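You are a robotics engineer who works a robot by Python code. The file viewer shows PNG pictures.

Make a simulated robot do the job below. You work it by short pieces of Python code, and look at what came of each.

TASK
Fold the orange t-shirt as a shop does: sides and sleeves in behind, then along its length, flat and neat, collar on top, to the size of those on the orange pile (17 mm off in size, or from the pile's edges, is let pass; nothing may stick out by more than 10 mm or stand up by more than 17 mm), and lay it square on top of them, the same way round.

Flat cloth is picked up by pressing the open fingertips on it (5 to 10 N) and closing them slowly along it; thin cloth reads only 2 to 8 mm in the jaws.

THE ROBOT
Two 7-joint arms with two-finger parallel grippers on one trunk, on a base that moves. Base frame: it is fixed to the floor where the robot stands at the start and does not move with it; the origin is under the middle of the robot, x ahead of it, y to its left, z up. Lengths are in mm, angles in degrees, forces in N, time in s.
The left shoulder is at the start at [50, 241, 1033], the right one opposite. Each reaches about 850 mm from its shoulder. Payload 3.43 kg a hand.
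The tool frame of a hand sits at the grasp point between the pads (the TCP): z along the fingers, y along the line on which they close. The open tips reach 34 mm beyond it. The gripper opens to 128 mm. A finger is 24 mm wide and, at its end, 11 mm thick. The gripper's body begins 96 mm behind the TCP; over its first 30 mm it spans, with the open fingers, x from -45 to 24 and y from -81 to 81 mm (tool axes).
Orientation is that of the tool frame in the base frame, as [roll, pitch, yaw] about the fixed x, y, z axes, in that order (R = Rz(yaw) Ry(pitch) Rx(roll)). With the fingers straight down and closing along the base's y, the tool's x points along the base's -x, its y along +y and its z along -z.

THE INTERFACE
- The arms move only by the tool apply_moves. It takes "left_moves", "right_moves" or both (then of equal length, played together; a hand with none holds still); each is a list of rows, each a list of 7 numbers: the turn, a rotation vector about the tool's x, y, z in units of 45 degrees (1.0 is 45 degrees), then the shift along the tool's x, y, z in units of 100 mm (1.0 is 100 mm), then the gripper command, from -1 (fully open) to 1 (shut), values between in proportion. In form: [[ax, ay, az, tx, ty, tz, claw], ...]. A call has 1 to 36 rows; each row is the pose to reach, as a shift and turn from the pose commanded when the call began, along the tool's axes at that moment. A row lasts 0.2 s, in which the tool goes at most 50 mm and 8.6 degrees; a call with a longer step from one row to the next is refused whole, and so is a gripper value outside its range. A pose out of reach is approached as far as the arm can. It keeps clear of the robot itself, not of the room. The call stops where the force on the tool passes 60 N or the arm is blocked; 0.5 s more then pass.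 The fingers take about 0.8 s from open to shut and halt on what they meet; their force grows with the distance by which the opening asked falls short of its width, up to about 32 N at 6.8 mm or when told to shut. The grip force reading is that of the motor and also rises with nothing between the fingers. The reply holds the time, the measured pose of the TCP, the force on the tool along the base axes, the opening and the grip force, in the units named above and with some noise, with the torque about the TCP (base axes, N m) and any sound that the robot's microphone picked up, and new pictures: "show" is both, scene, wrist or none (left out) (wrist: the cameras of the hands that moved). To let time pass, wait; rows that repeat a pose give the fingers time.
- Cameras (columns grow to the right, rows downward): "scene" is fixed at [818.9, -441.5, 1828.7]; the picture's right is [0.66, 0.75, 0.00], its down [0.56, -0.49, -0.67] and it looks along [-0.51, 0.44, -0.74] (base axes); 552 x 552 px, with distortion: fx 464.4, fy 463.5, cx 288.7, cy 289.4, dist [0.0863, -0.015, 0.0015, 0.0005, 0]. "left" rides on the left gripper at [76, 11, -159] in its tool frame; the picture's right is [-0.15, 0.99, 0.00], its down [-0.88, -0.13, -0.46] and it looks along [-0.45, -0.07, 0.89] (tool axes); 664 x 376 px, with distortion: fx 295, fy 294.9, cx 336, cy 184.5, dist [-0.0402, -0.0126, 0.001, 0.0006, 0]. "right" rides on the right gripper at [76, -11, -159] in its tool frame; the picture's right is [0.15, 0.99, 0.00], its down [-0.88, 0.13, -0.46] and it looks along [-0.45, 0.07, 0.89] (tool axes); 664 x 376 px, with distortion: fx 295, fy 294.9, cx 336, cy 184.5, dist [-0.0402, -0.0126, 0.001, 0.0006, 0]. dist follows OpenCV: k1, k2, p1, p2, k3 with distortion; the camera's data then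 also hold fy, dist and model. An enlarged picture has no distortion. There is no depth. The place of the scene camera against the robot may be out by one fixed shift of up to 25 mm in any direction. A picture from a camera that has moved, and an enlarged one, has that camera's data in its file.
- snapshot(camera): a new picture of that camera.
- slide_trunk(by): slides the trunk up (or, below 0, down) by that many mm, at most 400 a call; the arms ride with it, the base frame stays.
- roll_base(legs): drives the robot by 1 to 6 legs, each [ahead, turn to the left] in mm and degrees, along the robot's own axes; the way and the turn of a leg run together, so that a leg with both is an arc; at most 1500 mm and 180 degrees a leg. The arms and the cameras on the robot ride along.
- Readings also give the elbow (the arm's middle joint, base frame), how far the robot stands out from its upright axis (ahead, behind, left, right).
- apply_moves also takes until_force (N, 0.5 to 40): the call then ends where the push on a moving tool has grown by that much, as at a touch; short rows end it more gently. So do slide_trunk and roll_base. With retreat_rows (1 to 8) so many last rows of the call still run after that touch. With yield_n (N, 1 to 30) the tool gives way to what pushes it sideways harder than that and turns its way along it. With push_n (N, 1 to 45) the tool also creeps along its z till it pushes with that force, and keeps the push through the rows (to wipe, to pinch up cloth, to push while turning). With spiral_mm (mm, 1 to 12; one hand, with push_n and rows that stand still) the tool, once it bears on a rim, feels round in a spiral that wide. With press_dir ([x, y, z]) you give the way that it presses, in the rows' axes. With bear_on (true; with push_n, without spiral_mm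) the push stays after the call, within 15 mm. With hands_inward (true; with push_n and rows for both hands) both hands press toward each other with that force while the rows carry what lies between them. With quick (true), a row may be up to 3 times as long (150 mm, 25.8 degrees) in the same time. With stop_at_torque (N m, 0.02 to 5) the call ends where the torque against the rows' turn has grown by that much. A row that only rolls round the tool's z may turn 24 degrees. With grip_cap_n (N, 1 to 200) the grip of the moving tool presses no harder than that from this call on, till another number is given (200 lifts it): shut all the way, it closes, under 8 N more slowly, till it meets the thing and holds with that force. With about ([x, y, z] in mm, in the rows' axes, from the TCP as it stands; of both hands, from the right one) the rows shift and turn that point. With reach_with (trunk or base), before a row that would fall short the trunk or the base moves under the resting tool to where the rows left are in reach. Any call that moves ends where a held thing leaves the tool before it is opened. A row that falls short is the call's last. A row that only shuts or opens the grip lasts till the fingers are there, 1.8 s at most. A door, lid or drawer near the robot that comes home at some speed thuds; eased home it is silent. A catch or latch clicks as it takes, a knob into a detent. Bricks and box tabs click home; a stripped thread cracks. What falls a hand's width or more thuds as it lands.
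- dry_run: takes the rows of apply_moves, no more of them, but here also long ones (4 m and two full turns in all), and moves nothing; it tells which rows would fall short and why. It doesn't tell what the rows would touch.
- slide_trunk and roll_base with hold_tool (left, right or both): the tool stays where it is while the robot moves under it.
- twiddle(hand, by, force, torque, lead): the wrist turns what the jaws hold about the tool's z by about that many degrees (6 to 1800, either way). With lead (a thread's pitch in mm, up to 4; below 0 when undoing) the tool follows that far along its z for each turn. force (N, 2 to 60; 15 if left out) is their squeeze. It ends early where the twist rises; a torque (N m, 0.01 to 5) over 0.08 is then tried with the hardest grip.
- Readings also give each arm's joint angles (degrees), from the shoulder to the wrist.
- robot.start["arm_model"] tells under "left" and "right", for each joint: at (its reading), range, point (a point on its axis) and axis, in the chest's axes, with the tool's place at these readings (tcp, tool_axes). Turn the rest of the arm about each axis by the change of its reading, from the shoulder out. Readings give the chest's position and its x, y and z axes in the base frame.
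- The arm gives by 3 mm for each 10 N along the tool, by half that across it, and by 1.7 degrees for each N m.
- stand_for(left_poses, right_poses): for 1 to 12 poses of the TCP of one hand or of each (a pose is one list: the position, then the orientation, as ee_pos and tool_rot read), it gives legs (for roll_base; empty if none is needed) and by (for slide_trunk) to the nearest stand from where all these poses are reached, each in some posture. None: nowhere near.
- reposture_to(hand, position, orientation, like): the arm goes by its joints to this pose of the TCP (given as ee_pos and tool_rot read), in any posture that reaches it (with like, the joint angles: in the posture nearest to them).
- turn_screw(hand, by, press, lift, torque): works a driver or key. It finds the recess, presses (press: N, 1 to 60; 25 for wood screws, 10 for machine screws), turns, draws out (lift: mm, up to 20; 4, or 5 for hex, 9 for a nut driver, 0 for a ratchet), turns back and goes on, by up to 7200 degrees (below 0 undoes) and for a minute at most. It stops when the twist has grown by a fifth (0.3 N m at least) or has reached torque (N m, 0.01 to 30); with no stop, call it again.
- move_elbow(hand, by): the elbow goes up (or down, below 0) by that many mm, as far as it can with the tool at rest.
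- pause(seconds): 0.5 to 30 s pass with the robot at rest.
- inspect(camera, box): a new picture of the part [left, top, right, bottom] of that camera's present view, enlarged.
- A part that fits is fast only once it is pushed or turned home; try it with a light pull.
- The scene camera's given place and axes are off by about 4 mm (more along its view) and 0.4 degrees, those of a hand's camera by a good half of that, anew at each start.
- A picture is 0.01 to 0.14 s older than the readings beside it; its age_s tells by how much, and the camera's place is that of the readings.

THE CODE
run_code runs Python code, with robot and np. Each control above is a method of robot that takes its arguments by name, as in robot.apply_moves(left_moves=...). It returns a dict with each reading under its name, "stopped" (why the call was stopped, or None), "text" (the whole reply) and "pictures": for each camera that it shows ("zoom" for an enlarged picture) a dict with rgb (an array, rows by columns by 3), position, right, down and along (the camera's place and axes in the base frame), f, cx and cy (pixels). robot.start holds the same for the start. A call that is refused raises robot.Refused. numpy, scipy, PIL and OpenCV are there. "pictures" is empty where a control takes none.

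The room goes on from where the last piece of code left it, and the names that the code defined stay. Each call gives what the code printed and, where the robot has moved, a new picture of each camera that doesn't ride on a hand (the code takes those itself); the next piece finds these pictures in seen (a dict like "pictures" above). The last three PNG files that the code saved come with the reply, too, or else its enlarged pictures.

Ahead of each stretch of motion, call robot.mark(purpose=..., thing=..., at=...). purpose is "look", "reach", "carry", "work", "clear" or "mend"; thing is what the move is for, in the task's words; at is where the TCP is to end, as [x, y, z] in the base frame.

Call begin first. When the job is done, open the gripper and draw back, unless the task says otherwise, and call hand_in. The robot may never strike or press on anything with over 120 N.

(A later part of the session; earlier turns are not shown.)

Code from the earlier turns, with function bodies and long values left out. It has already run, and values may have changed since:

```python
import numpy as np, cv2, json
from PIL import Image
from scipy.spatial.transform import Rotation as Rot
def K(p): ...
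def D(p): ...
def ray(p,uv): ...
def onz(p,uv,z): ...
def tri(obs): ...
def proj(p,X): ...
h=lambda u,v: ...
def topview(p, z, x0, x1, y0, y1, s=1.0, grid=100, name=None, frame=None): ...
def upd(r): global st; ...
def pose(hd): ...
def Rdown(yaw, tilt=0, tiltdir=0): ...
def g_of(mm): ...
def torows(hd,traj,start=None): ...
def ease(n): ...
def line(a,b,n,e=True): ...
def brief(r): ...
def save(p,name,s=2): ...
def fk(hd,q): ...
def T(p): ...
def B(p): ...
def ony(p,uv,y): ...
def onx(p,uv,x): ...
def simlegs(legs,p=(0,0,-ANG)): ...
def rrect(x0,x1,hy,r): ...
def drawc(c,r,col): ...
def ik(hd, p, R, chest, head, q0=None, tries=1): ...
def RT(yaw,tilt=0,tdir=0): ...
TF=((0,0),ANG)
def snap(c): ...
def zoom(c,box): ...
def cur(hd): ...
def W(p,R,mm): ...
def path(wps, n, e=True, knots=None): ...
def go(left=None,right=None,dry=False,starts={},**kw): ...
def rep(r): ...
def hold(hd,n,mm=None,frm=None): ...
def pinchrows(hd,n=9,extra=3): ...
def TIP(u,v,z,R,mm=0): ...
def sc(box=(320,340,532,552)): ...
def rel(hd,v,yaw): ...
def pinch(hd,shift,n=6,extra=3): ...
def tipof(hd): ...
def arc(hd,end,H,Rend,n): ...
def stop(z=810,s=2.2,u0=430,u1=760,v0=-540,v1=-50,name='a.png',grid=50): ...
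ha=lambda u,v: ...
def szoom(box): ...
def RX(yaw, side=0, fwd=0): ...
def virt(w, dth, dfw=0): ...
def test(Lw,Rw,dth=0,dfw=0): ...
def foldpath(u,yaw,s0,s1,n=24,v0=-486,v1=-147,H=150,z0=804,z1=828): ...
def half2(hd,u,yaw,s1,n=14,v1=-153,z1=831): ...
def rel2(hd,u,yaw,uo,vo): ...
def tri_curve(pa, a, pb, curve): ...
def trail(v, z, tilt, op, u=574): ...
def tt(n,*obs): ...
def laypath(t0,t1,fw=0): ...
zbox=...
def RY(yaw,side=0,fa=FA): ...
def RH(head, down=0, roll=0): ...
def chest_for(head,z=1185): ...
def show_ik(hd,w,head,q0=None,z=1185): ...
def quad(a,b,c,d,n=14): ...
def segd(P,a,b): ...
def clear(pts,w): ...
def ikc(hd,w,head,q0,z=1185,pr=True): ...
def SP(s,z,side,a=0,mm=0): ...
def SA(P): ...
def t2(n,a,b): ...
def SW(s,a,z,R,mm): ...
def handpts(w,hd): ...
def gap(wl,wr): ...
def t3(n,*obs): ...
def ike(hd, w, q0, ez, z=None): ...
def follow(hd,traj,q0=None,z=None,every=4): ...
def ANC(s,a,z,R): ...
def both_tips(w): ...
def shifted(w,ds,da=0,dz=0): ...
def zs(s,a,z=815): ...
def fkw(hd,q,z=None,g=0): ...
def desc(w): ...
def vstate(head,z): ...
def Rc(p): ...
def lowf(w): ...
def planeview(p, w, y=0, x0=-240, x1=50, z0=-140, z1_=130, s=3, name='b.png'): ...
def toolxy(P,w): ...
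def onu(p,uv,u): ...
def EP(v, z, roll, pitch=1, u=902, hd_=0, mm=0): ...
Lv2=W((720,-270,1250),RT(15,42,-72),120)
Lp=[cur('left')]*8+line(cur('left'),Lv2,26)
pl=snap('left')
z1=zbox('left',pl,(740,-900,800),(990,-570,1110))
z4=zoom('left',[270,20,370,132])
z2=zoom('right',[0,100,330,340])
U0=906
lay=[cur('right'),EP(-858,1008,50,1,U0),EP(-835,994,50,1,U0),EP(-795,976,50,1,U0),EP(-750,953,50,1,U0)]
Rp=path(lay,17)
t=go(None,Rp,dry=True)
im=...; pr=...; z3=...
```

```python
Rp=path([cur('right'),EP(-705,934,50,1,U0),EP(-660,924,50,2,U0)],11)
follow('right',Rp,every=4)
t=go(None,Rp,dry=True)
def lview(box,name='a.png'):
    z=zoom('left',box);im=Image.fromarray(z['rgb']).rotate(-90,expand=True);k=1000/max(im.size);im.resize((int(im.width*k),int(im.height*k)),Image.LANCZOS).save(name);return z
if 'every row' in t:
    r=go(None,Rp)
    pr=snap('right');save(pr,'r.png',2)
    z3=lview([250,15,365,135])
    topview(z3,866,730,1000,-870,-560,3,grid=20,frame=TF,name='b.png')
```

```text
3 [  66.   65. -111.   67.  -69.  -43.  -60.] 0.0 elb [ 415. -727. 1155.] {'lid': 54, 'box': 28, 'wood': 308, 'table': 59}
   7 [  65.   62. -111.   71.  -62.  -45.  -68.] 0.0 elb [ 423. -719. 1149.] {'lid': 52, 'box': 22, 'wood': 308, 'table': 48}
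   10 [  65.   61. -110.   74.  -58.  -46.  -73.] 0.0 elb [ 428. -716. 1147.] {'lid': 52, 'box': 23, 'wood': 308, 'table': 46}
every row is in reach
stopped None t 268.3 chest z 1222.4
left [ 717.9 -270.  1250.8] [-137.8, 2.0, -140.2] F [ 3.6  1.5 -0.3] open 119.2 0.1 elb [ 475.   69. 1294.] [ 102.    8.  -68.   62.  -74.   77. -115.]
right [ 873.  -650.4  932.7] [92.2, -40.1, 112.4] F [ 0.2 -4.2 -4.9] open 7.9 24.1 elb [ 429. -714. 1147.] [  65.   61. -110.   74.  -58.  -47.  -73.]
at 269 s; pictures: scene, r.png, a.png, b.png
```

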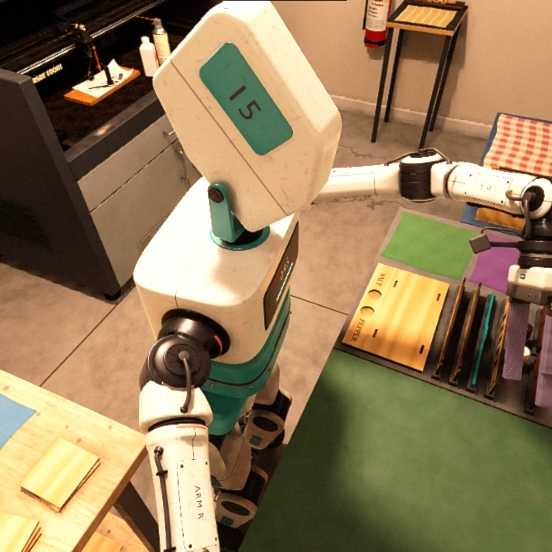

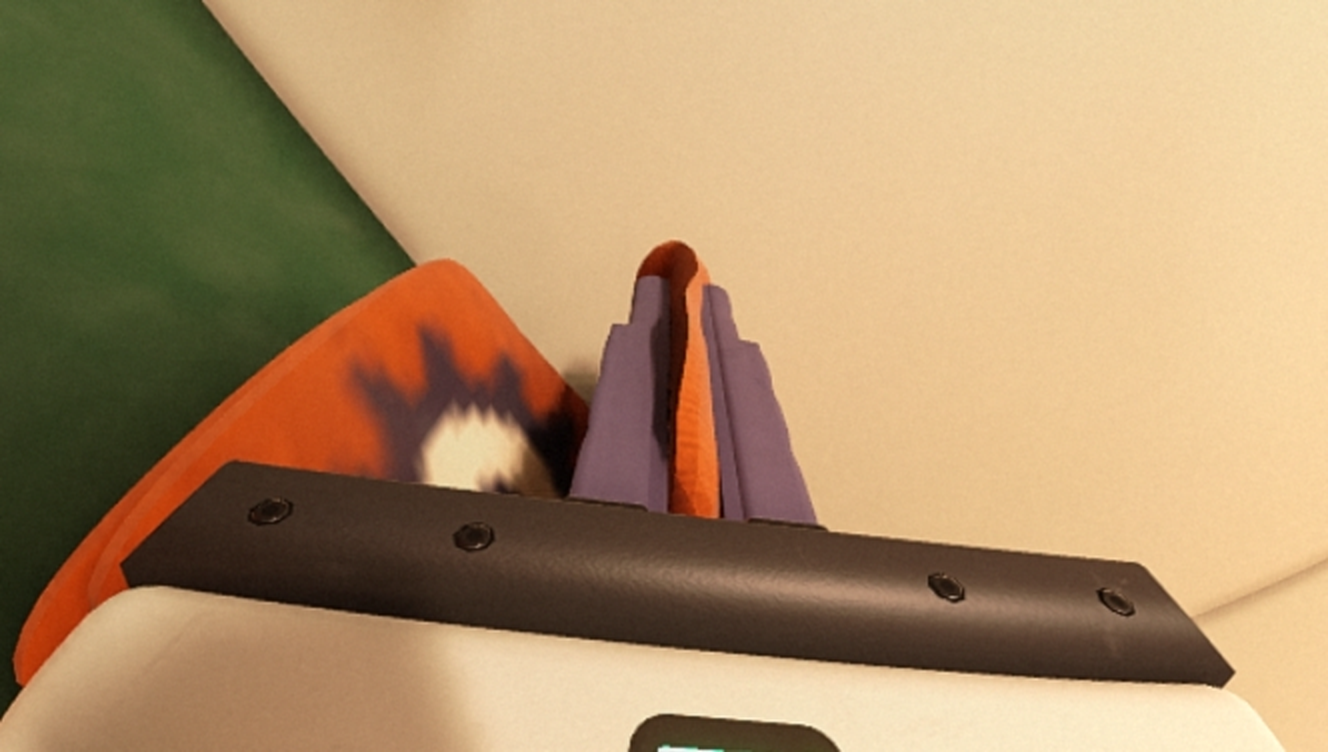

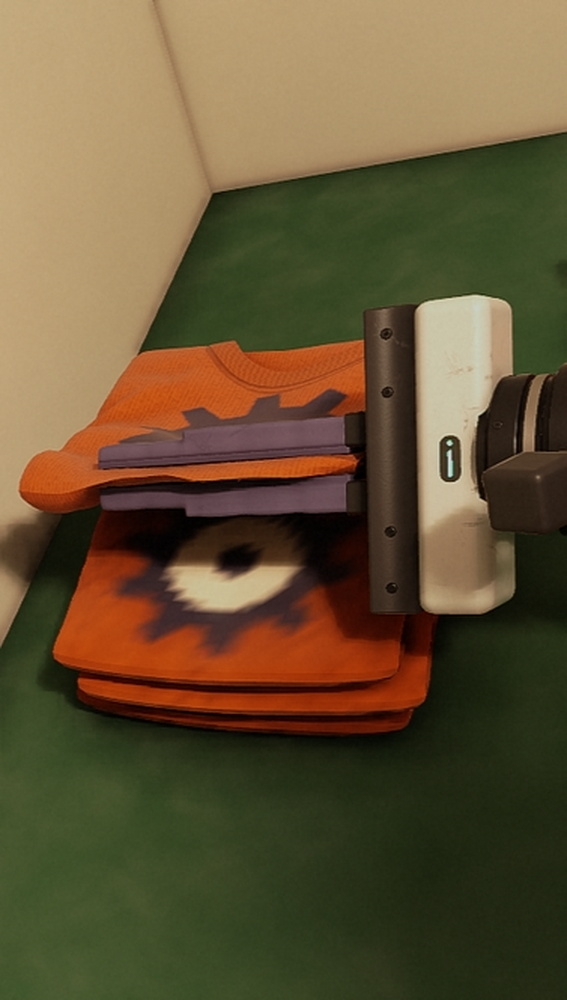

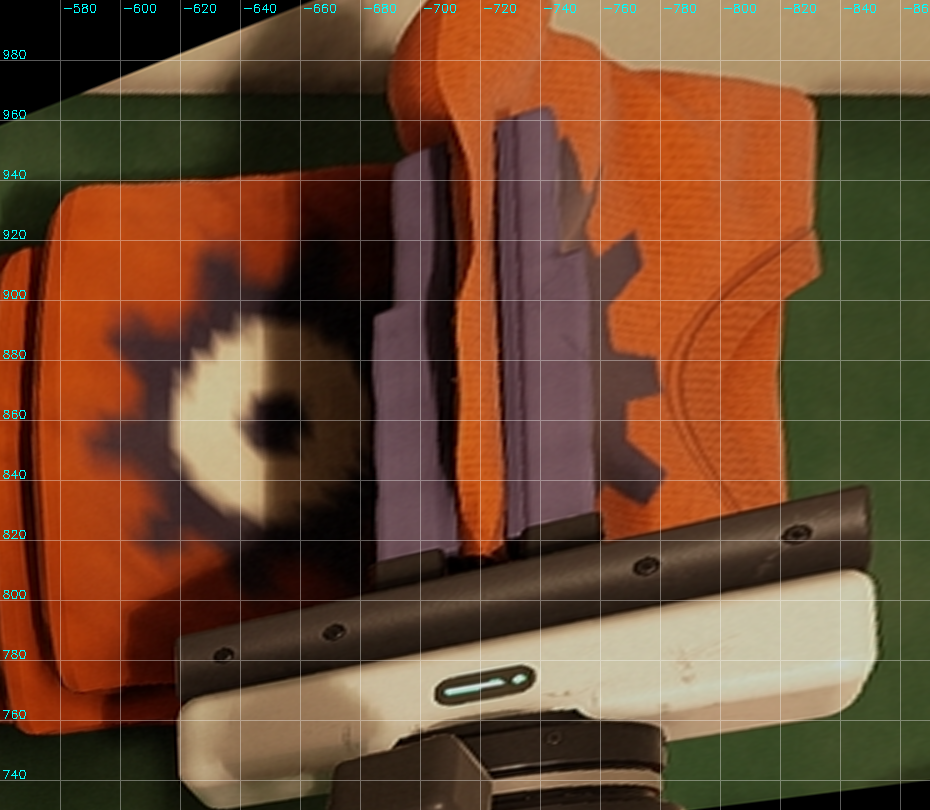

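```python
Rp=path([cur('right'),EP(-638,915,50,3.5,903),EP(-627,893,50,7,901),EP(-623,872,50,10,900)],12)
follow('right',Rp,every=3)
t=go(None,Rp,dry=True)
if 'every row' in t:
    r=go(None,Rp,until_force=10)
    pr=snap('right');save(pr,'r.png',2)
    z3=lview([255,15,370,135])
    topview(z3,875,730,1000,-870,-560,3,grid=20,frame=TF,name='b.png')
```

```text
2 [  66.   60. -110.   76.  -55.  -47.  -76.] 0.0 elb [ 431. -713. 1146.] {'lid': 52, 'box': 25, 'wood': 308, 'table': 43}
   5 [  66.   59. -111.   77.  -52.  -46.  -79.] 0.0 elb [ 434. -710. 1144.] {'lid': 52, 'box': 24, 'wood': 308, 'table': 34}
   8 [  65.   58. -111.   76.  -50.  -44.  -81.] 0.0 elb [ 438. -705. 1140.] {'lid': 52, 'box': 21, 'wood': 307, 'table': 22}
   11 [  65.   57. -111.   75.  -48.  -43.  -81.] 0.0 elb [ 441. -702. 1138.] {'lid': 51, 'box': 18, 'wood': 307, 'table': 13}
every row is in reach
stopped None t 272.0 chest z 1222.5
left [ 717.4 -269.9 1251.1] [-137.8, 2.0, -140.2] F [ 3.4  1.4 -0.7] open 119.2 0.1 elb [ 475.   69. 1294.] [ 102.    8.  -68.   62.  -74.   77. -115.]
right [ 867.3 -614.5  887.2] [102.8, -39.1, 106.2] F [-1.  -1.   0.7] open 7.9 24.7 elb [ 439. -704. 1137.] [  64.   58. -110.   75.  -49.  -42.  -81.]
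at 272 s; pictures: scene, r.png, a.png, b.png
```

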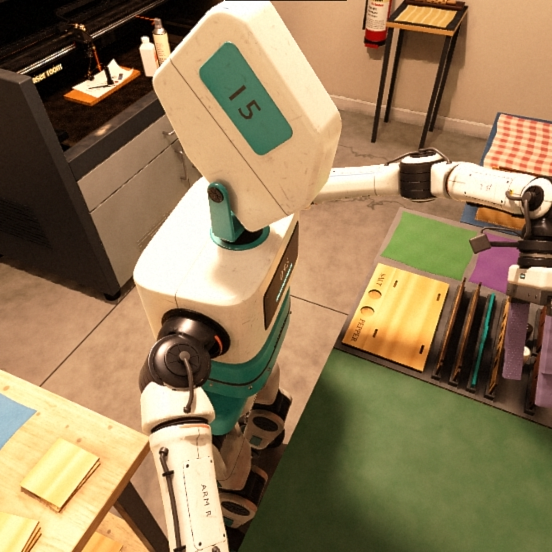

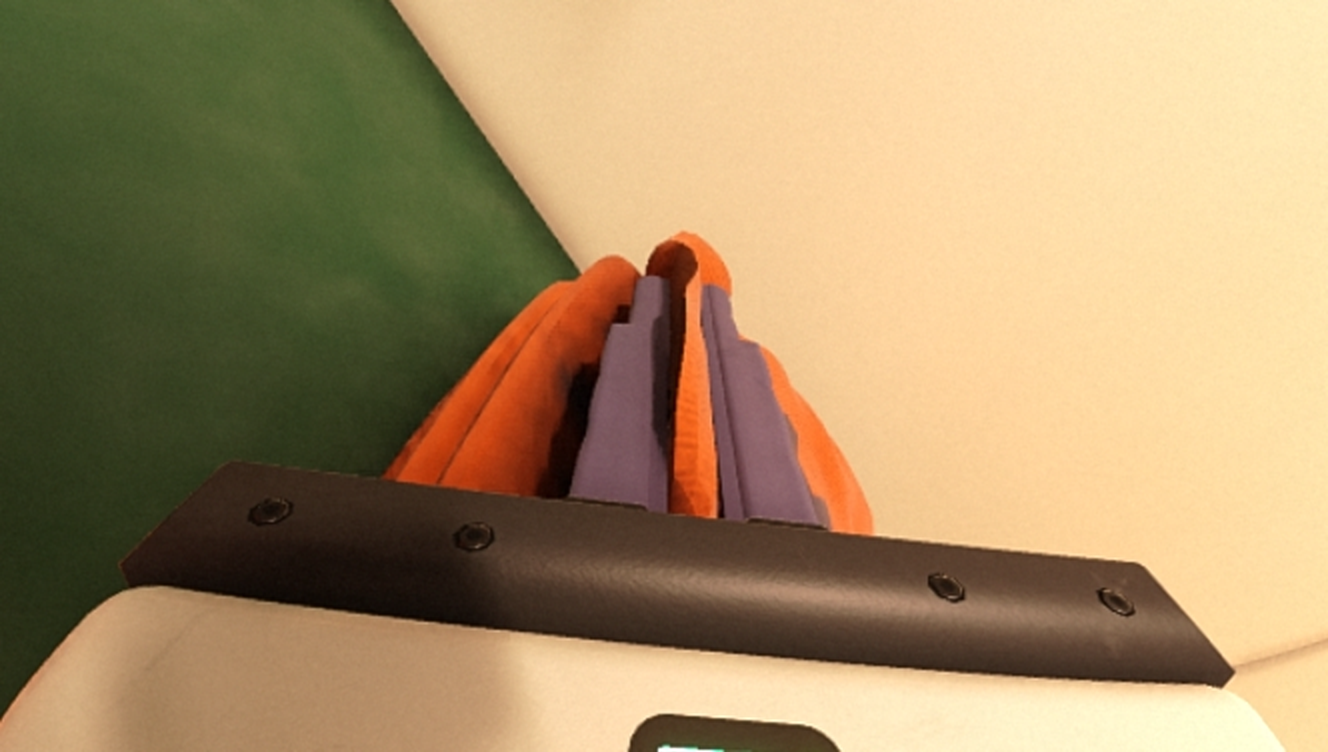

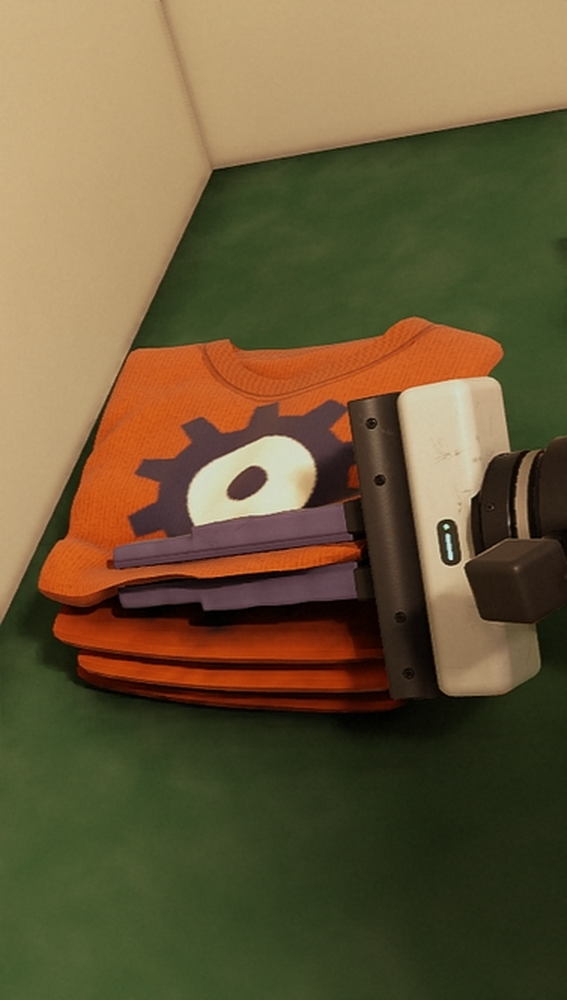

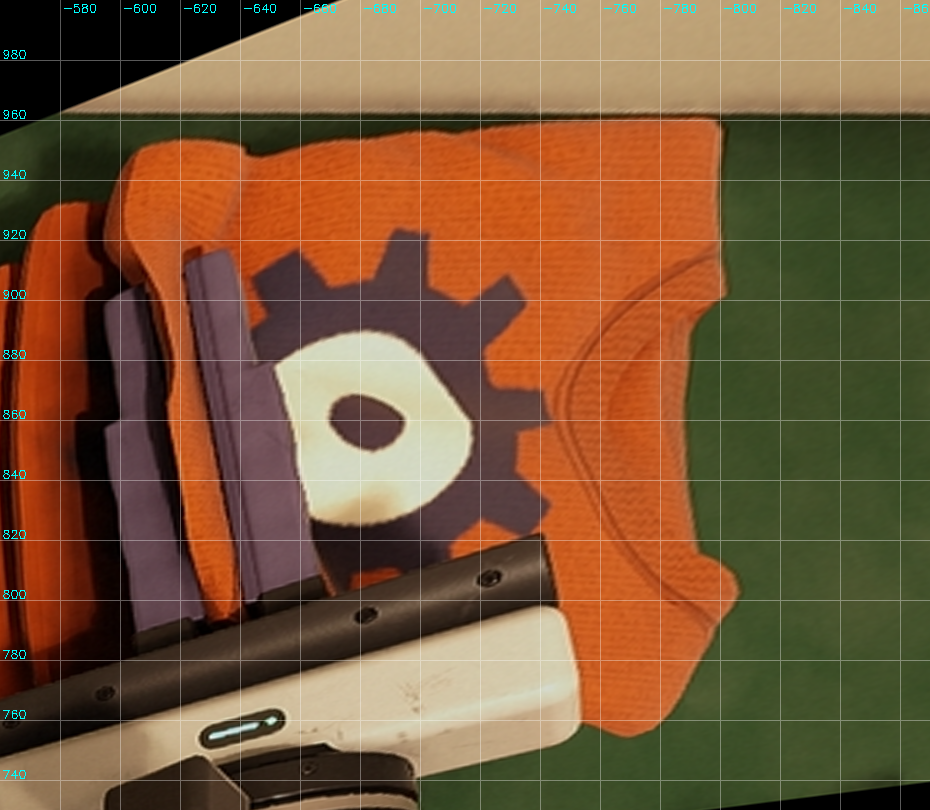

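```python
zA=zoom('left',[272,22,362,128])
for Lv3 in (W((690,-330,1420),RT(8,33,-72),120),W((660,-320,1420),RT(8,33,-70),120),W((680,-300,1380),RT(8,35,-70),120)):
    Lp=line(cur('left'),Lv3,9)
    t=go(Lp,None,dry=True)
    if 'every row' in t:break
if 'every row' in t:
    robot.mark(purpose='look',thing='orange t-shirt',at=list(map(float,Lv3[0])))
    r=go(Lp,None)
    pl=snap('left');save(pl,'l.png',2)
    zB=zbox('left',pl,(750,-825,850),(970,-575,890))
    topview(zA,878,730,1000,-860,-560,3,grid=20,frame=TF,name='a.png')
    topview(zB,878,730,1000,-860,-560,3,grid=20,frame=TF,name='b.png')
    print(T(zA['position']),T(zB['position']))
```

```text
left hand would fall short: row 6, 7, 8, 9 (row 6: the arm would meet the robot's body; short by 9.0 mm and 1.0 degrees; no clear posture reaches the last pose from here; it does with the tool turned by [13.0, -22.0, 16.0] degrees about the base axes; with reach_with the robot looks for a place from which the rows are in reach)
left hand would fall short: row 8, 9 (row 8: the arm would meet the robot's body; short by 18.0 mm and 1.0 degrees; no clear posture reaches the last pose from here; it does with the base 100.0 mm ahead and 0.0 to the left; it does with the tool turned by [-4.0, -14.0, 4.0] degrees about the base axes; with reach_with the robot looks for a place from which the rows are in reach)
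every row is in reach
stopped None t 274.3 chest z 1222.4
left [ 679.8 -300.7 1380.7] [-145.6, 6.9, -146.0] F [3.2 0.8 0.3] open 119.2 0.0 elb [ 436.  -36. 1395.] [ 123.  -10.  -66.   29.  -70.   95. -126.]
right [ 867.  -614.3  886.5] [102.9, -39.1, 106.2] F [-1.6 -0.8  0.3] open 8.0 24.8 elb [ 439. -704. 1137.] [  64.   58. -110.   75.  -49.  -42.  -81.]
[ 609.  -180.5 1358.8] [ 573.3 -218.4 1496. ]
at 274 s; pictures: scene, l.png, a.png, b.png
```

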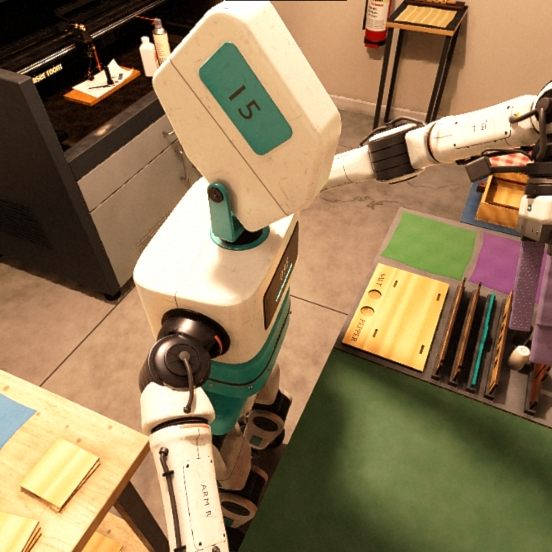

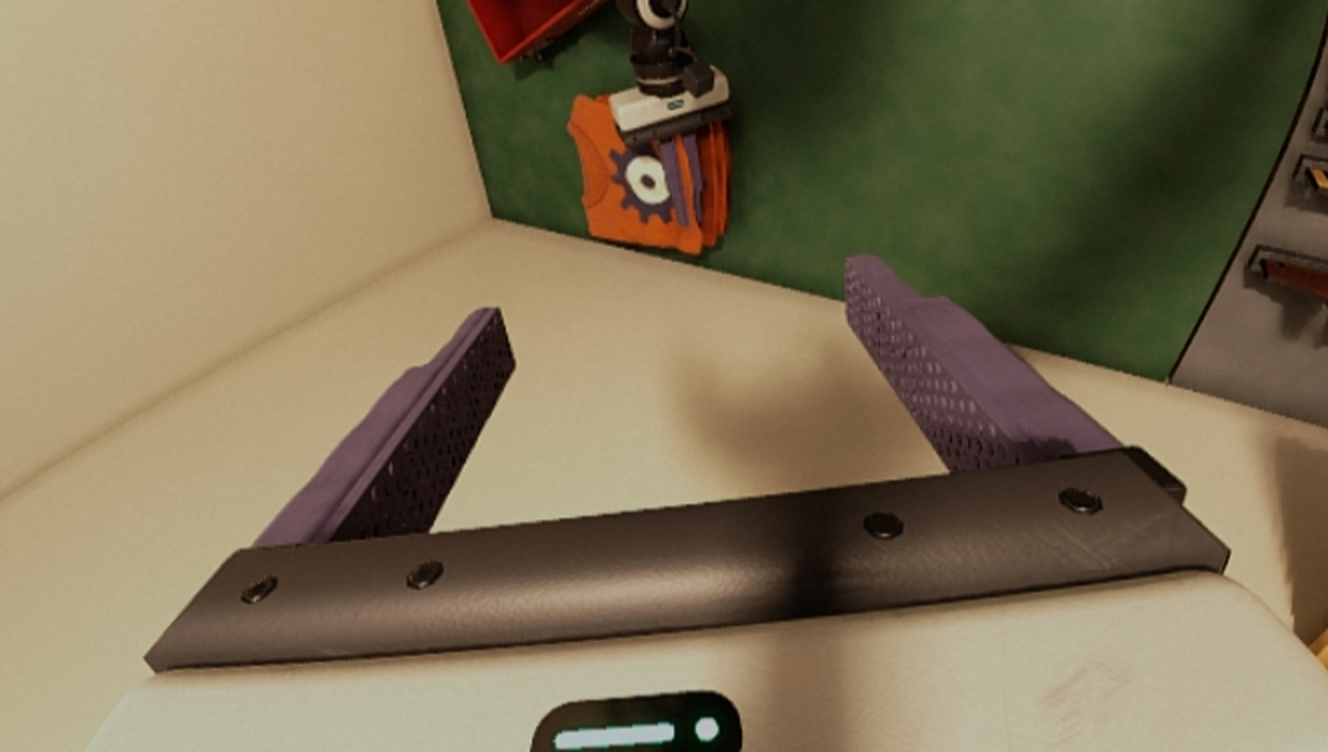

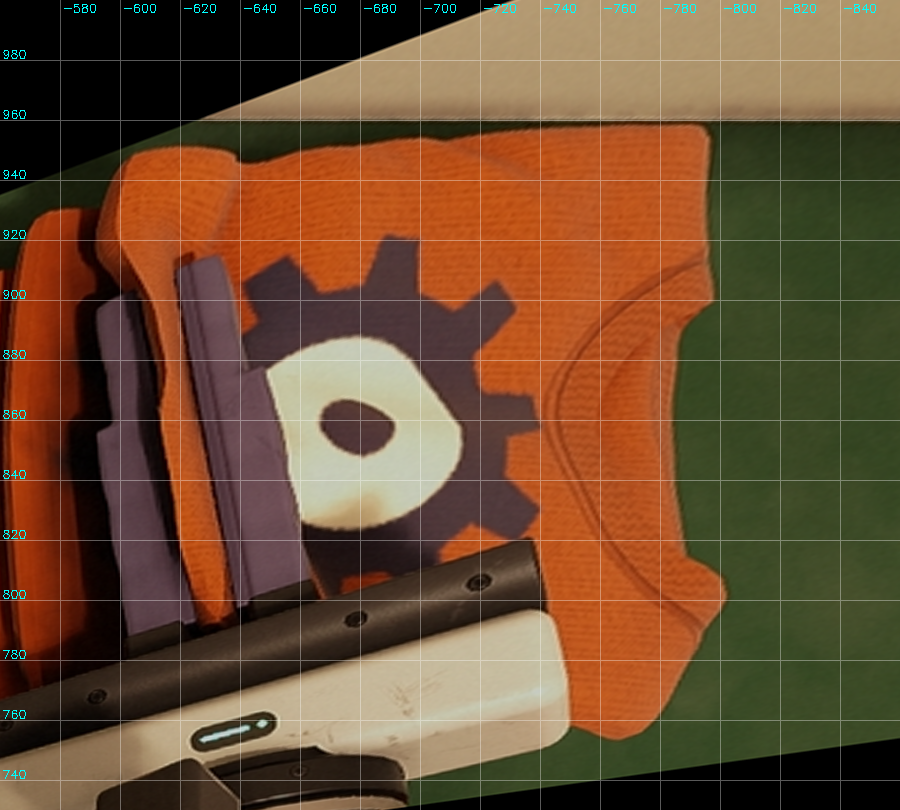

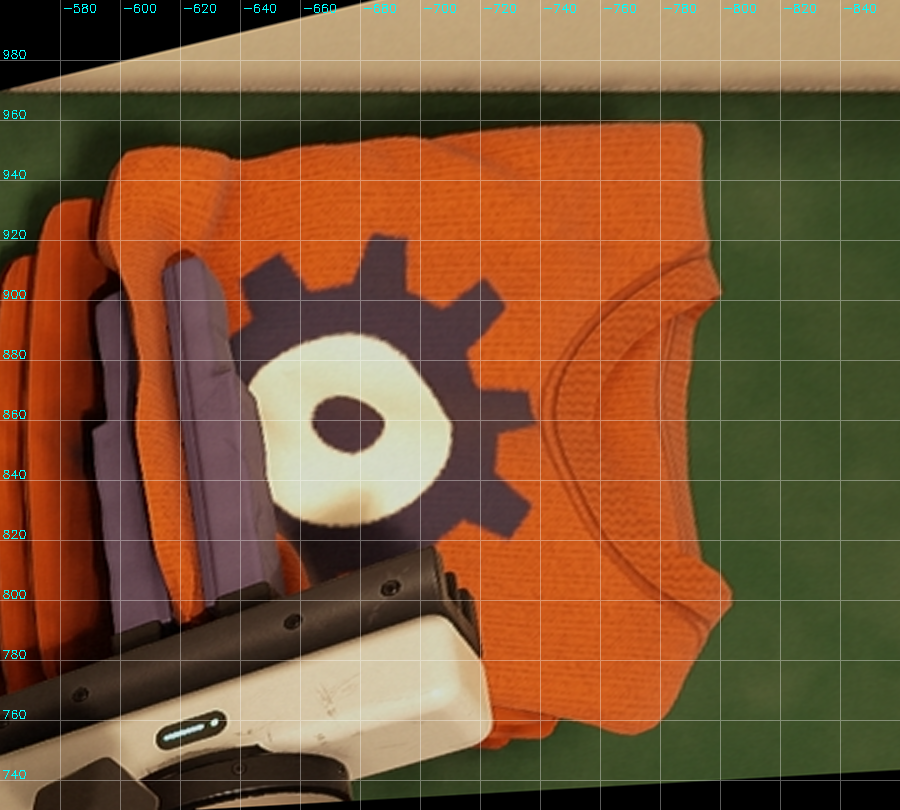

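```python
def tvp(p,c,r_,z=878,u1=1000,v1=-560,s=3): return (p,np.array(proj(p,B([u1-r_/s,v1-c/s,z]))))
def tv(n,a,b):
    X,e=tri([tvp(zA,*a),tvp(zB,*b)]);print(n,T(X),np.round(e,1))
for n,a,b in (('pile corner',(36,216),(52,204)),('near tip',(726,596),(731,598)),('far tip',(712,298),(720,293)),('far shoulder',(708,130),(699,126)),('near shoulder',(640,735),(650,730)),('gear c',(357,428),(348,425)),('neck',(556,412),(553,410)),('tooth far',(387,235),(374,233)),('tooth fr',(497,281),(486,279)),('tooth r',(539,430),(536,425)),('tooth nr',(539,508),(531,505)),('tooth fl',(287,256),(279,254)),('fold far',(130,152),(124,151)),('finger step',(98,434),(93,430)),('screw',(356,620),(293,622))):tv(n,a,b)
w=cur('right');print('finger step model',T(w[0]+w[1].apply([12,-4-17,-17])))
def sweep(pA,pB,zs_,u0=740,u1=980,v0=-830,v1=-570,s=2,win=25,dB=(0,0)):
    best=[]
    pB=dict(pB);pB['position']=np.array(pB['position'])+B([*dB,0])
    for z in zs_:
        ims=[]
        for p in(pA,pB):
            g=cv2.cvtColor(topview(p,z,u0,u1,v0,v1,s,grid=0,frame=TF),cv2.COLOR_RGB2GRAY).astype(np.float32)
            g=cv2.GaussianBlur(g,(0,0),1.0);ims.append(g-cv2.GaussianBlur(g,(0,0),6))
        a,b=ims;f=lambda x:cv2.GaussianBlur(x,(0,0),win/4)
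        best.append(f(a*b)/np.sqrt(f(a*a)*f(b*b)+1e-3))
    S=np.array(best);return np.array(zs_)[S.argmax(0)],S.max(0)
Hh,Sc=sweep(zA,zB,np.arange(846,915,1.5))
for i in range(20,480,30):print(int(980-i/2),' '.join(('%4d'%Hh[i,j] if Sc[i,j]>.7 else '   .') for j in range(20,520,30)))
print('   ',' '.join('%4d'%(-570-j/2) for j in range(20,520,30)))
```

```text
pile corner [ 944.6 -591.1  854.5] [0.9 0.9]
near tip [ 803.  -808.8  872.7] [0.4 0.4]
far tip [ 905.7 -806.9  870.6] [0.5 0.5]
far shoulder [ 951.2 -784.5  887.1] [1. 1.]
near shoulder [ 758.5 -784.5  869.1] [0.8 0.8]
gear c [ 852.7 -668.1  888.6] [0.7 0.7]
neck [ 861.3 -741.4  881.4] [0.4 0.4]
tooth far [ 913.2 -673.8  892.5] [0.9 0.9]
tooth fr [ 899.8 -712.3  889.8] [0.7 0.7]
tooth r [ 855.6 -735.3  881.9] [0.9 0.9]
tooth nr [ 827.3 -729.5  886.9] [0.6 0.6]
tooth fl [ 909.4 -646.4  887.4] [0.7 0.7]
fold far [ 944.7 -596.8  885.4] [0.5 0.5]
finger step [ 852.7 -587.   884.7] [0.8 0.8]
screw [ 769.  -611.3  943.1] [0.6 0.6]
finger step model [ 848.7 -591.7  881.1]
970    .    .    .    .    .    .  850  852  855  846  858  847  861  861    .    .    .
955    .    .    .  862    .    .  874  867  871    .  871    .    .    .    .    .    .
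940  859    .  883  885    .    .    .    .    .    .    .    .    .    .  885    .    .
925    .  889    .    .    .    .    .    .    .    .    .    .    .    .  879  876    .
910    .  892    .    .    .  885  892  891  850    .    .    .    .    .    .  873    .
895    .  898  897  904  882  885  894  876  883  888    .  895  895    .    .  864    .
880    .  879  900  892  894    .    .  879  880  892    .  862    .    .    .  864    .
865    .  849  903    .  898  888    .  882  880  880  876    .  897    .    .  864    .
850    .  904  906  898    .  886  882  889  888  888    .  882    .    .    .  865    .
835    .  907  909  901  900  891  898  894  892  886  883  883    .    .    .  864    .
820  889  909  910    .    .  910  900  895  889    .  889    .  880    .    .    .    .
805    .  907  913    .    .  913    .    .    .    .    .    .    .  876    .  873    .
790  895  906    .    .    .    .    .    .    .    .    .    .    .    .  874  871    .
775    .    .    .    .    .    .    .    .    .    .    .    .    .    .  871  870    .
760  913    .    .    .    .    .    .    .    .    .    .    .    .  874  871    .    .
745  913    .  877  871  906  874    .    .    .    .  895    .  856  846    .    .    .
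    -580 -595 -610 -625 -640 -655 -670 -685 -700 -715 -730 -745 -760 -775 -790 -805 -820
at 274 s; pictures: none, as the robot has not moved
```

```python
def yawed(w,deg,c,dz=0,du=0,dv=0):
    Rz=Rot.from_euler('z',deg,degrees=True);cb=B([*c,0]);return (cb+Rz.apply(w[0]-cb)+B([du,dv,dz]),Rz*w[1],w[2])
w0=cur('right')
Rp=path([w0,yawed(w0,2.5,(785,-620),9,0,1),yawed(w0,5,(785,-620),6,0,0)],8)
follow('right',Rp,every=4)
t=go(None,Rp,dry=True)
if 'every row' in t:
    r=go(None,Rp,until_force=10)
    pr=snap('right');save(pr,'r.png',2)
    zB2=zbox('left',pl,(750,-825,850),(970,-575,890))
    topview(zB2,878,730,1000,-860,-560,3,grid=20,frame=TF,name='b.png')
```

```text
3 [  65.   59. -110.   76.  -52.  -40.  -80.] 0.0 elb [ 435. -708. 1142.] {'lid': 51, 'box': 24, 'wood': 307, 'table': 23}
   7 [  65.   59. -111.   75.  -57.  -39.  -75.] 0.0 elb [ 434. -709. 1142.] {'lid': 50, 'box': 19, 'wood': 307, 'table': 20}
every row is in reach
stopped None t 276.3 chest z 1222.4
left [ 680.8 -300.5 1379.8] [-145.6, 6.9, -146.0] F [4.2 0.1 1.1] open 119.2 0.0 elb [ 437.  -35. 1394.] [ 123.  -10.  -66.   29.  -70.   95. -126.]
right [ 866.4 -607.5  892.2] [103.3, -39.2, 110.9] F [-1.7 -2.6 -3.6] open 7.9 24.5 elb [ 434. -710. 1142.] [  65.   60. -110.   75.  -57.  -38.  -76.]
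at 276 s; pictures: scene, r.png, b.png
```

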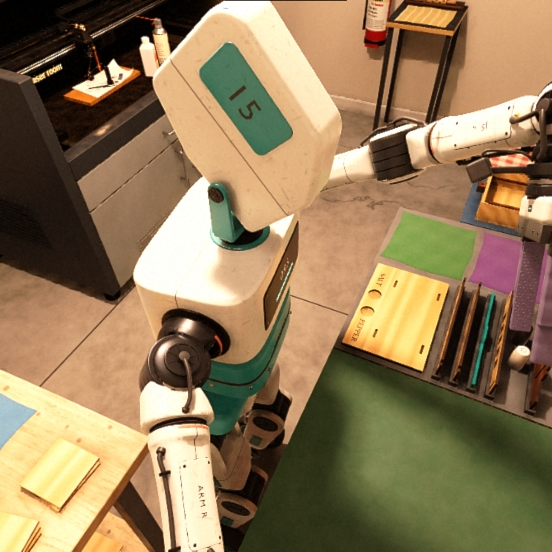

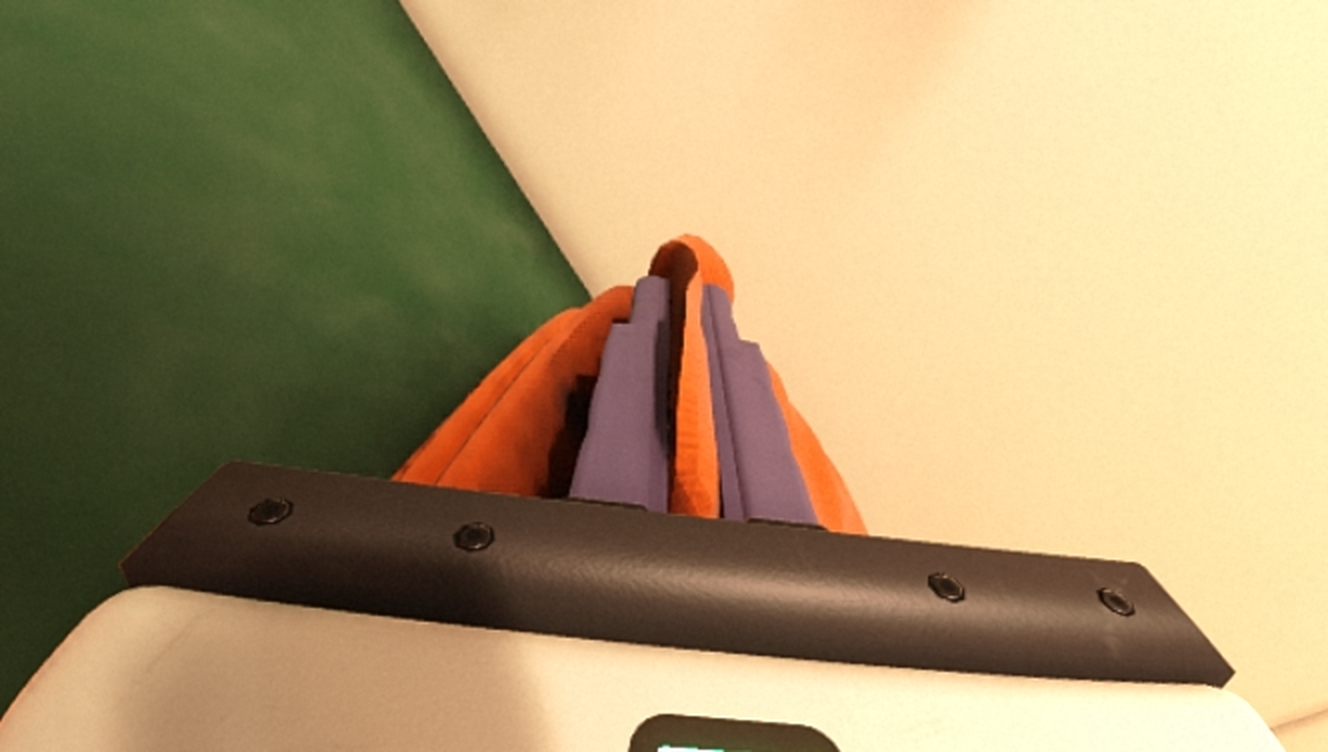

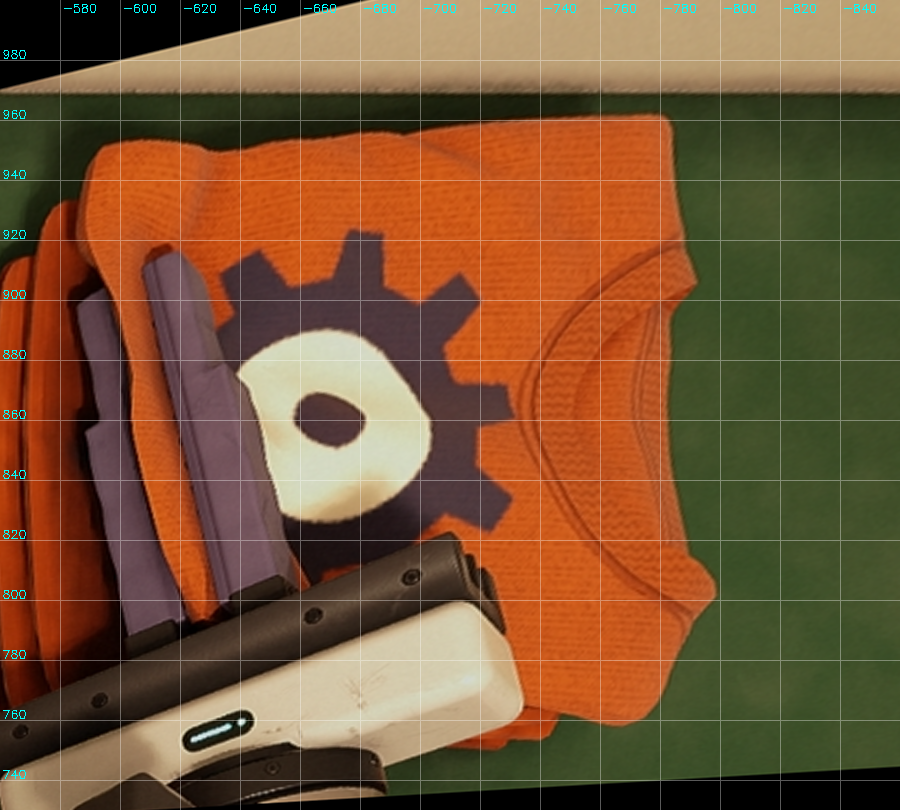

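```python
w0=cur('right');R0=w0[1]
wa=(w0[0]+B([5,0,-3]),R0,1.0)
yv=R0.apply([0,1,0]);print(T(yv))
wb=(wa[0]+yv*12,R0,g_of(32))
wd=(wb[0]+B([-2,30,-1]),R0,g_of(32))
we=(wb[0]+B([-6,75,14]),R0,g_of(32))
Rp=line(w0,wa,3)+[(wa[0]+yv*12*k,R0,g_of(8+24*k)) for k in(.25,.5,.75,1)]+[wb]+path([wb,wd,we],11)
follow('right',Rp,every=5)
t=go(None,Rp,dry=True)
if 'every row' in t:
    robot.mark(purpose='clear',thing='orange t-shirt',at=list(map(float,we[0])))
    r=go(None,Rp)
    pr=snap('right');save(pr,'r.png',2)
    zB2=zbox('left',pl,(750,-825,850),(970,-565,890))
    topview(zB2,878,730,1000,-860,-560,3,grid=20,frame=TF,name='b.png')
```

```text
[ 0.2 -0.6  0.8]
   4 [  65.   59. -110.   73.  -58.  -37.  -74.] 0.0 elb [ 436. -708. 1142.] {'lid': 51, 'box': 24, 'wood': 307, 'table': 22}
   9 [  66.   59. -110.   75.  -56.  -37.  -76.] 0.0 elb [ 436. -708. 1143.] {'lid': 53, 'box': 29, 'wood': 308, 'table': 26}
   14 [  66.   57. -110.   79.  -48.  -41.  -86.] 0.0 elb [ 445. -700. 1142.] {'lid': 57, 'box': 39, 'wood': 308, 'table': 29}
   18 [  68.   56. -110.   84.  -43.  -43.  -92.] 0.0 elb [ 449. -697. 1146.] {'lid': 63, 'box': 53, 'wood': 308, 'table': 40}
every row is in reach
stopped None t 280.4 chest z 1222.1
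left [ 680.6 -300.2 1379.8] [-145.6, 6.9, -146.0] F [ 3.  -0.7  1.5] open 119.2 0.0 elb [ 436.  -36. 1394.] [ 123.  -10.  -66.   29.  -70.   95. -126.]
right [ 867.9 -539.9  912.2] [103.0, -39.3, 111.0] F [-0.3 -2.8 -2.9] open 31.6 0.0 elb [ 450. -696. 1146.] [  68.   56. -110.   84.  -43.  -43.  -91.]
at 280 s; pictures: scene, r.png, b.png
```

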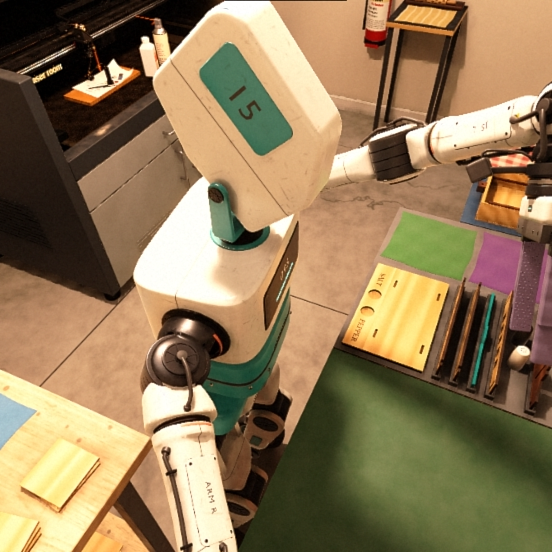

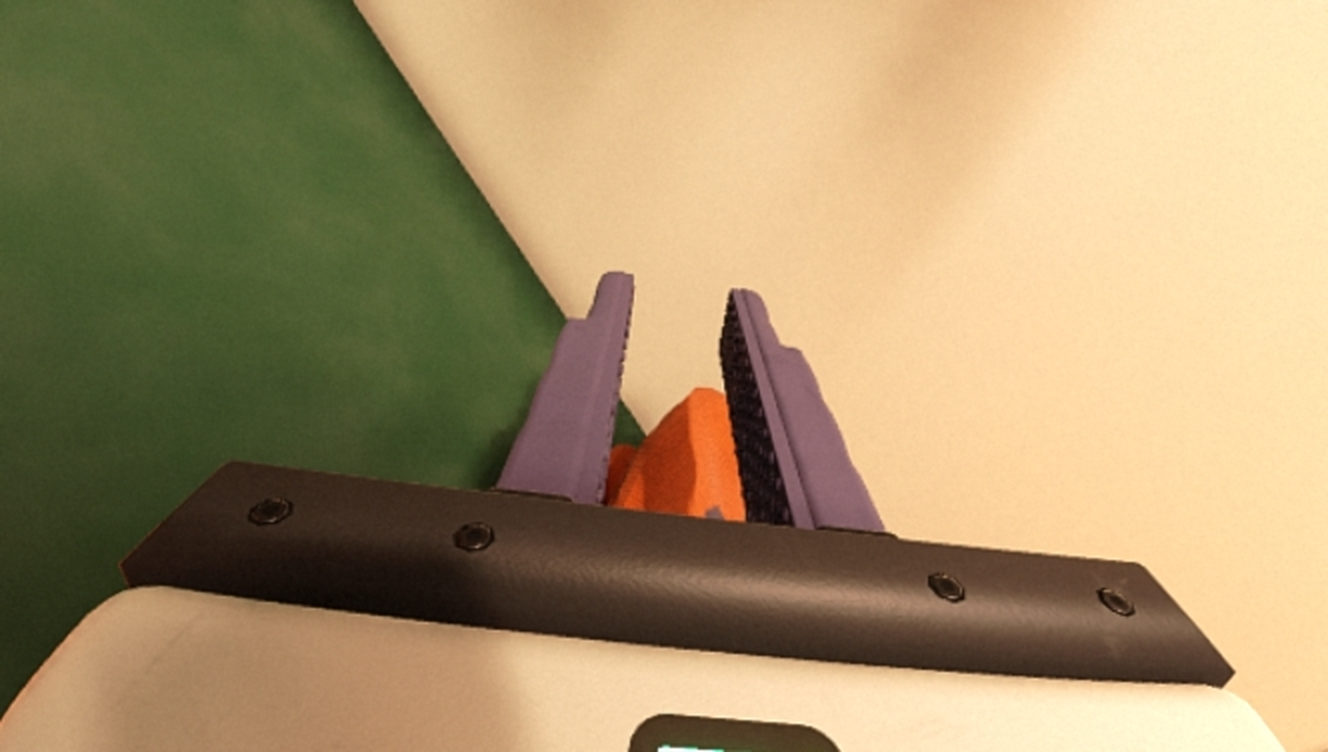

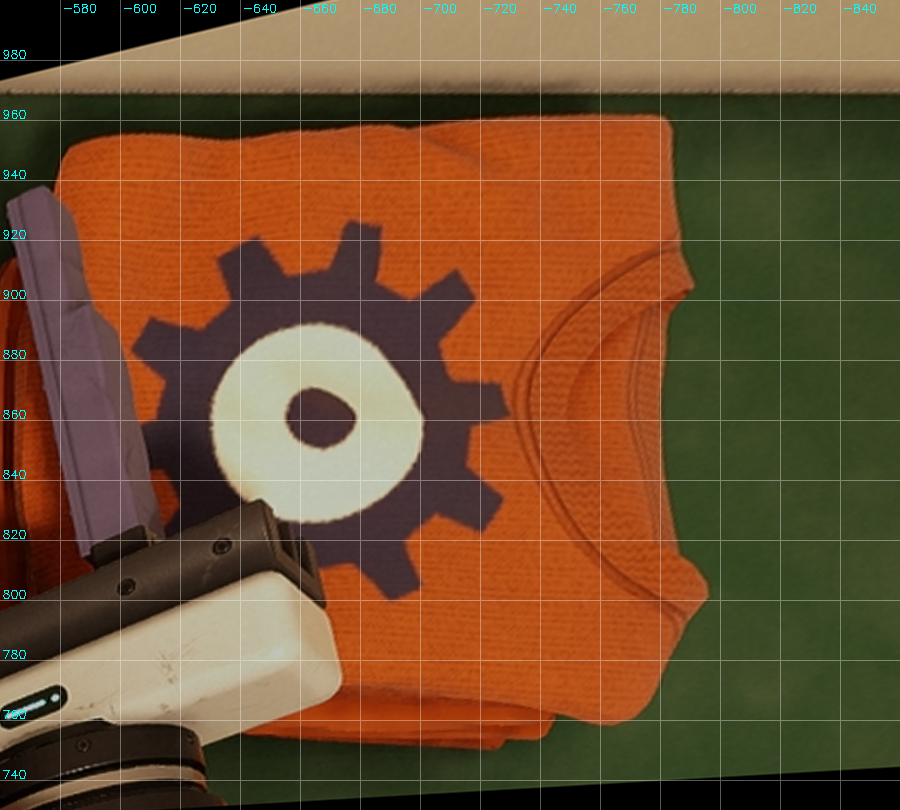

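```python
Rv2=TIP(745,-548,950,RH(-42,17,0),124)
Rp=path([cur('right'),TIP(850,-505,935,RH(-8,12,35),60),Rv2],14)
follow('right',Rp,every=3)
print(max(np.degrees((a[1].inv()*b[1]).magnitude()) for a,b in zip(Rp,Rp[1:])))
t=go(None,Rp,dry=True)
if 'every row' in t:
    robot.mark(purpose='clear',thing='orange t-shirt',at=list(map(float,Rv2[0])))
    r=go(None,Rp)
    pr=snap('right');save(pr,'r.png',2)
    zC=zbox('right',pr,(755,-815,800),(965,-580,895));save(zC,'a.png',1.8)
    zB=zbox('left',pl,(750,-825,850),(970,-565,890))
    topview(zB,878,730,1000,-860,-560,3,grid=20,frame=TF,name='b.png')
```

```text
2 [  69.   56. -109.   95.  -29.  -56.  -98.] 0.0 elb [ 451. -696. 1147.] {'lid': 66, 'box': 80, 'wood': 308, 'table': 62}
   5 [  66.   53. -104.  104.  -19.  -75.  -96.] 0.0 elb [ 460. -683. 1136.] {'lid': 65, 'box': 125, 'wood': 308, 'table': 87}
   8 [ 61.  47. -97. 108. -14. -96. -85.] 0.0 elb [ 469. -661. 1112.] {'lid': 62, 'box': 150, 'wood': 306, 'table': 111}
   11 [  58.   45.  -90.  110.   -9. -108.  -75.] 0.0 elb [ 468. -653. 1098.] {'lid': 56, 'box': 154, 'wood': 303, 'table': 135}
   13 [  56.   46.  -87.  111.   -7. -113.  -71.] 0.0 elb [ 464. -655. 1093.] {'lid': 50, 'box': 151, 'wood': 301, 'table': 146}
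7.246437252842508
every row is in reach
stopped None t 283.6 chest z 1222.8
left [ 680.7 -300.3 1379.7] [-145.6, 6.9, -146.0] F [3.1 1.9 0.7] open 119.2 0.0 elb [ 437.  -34. 1394.] [ 123.  -10.  -66.   29.  -70.   95. -126.]
right [ 720.8 -525.7  960.4] [-179.9, -72.8, -18.1] F [ 1.9 -2.2 -0.7] open 124.6 0.1 elb [ 465. -655. 1094.] [  56.   46.  -86.  112.   -6. -113.  -70.]
at 284 s; pictures: scene, r.png, a.png, b.png
```

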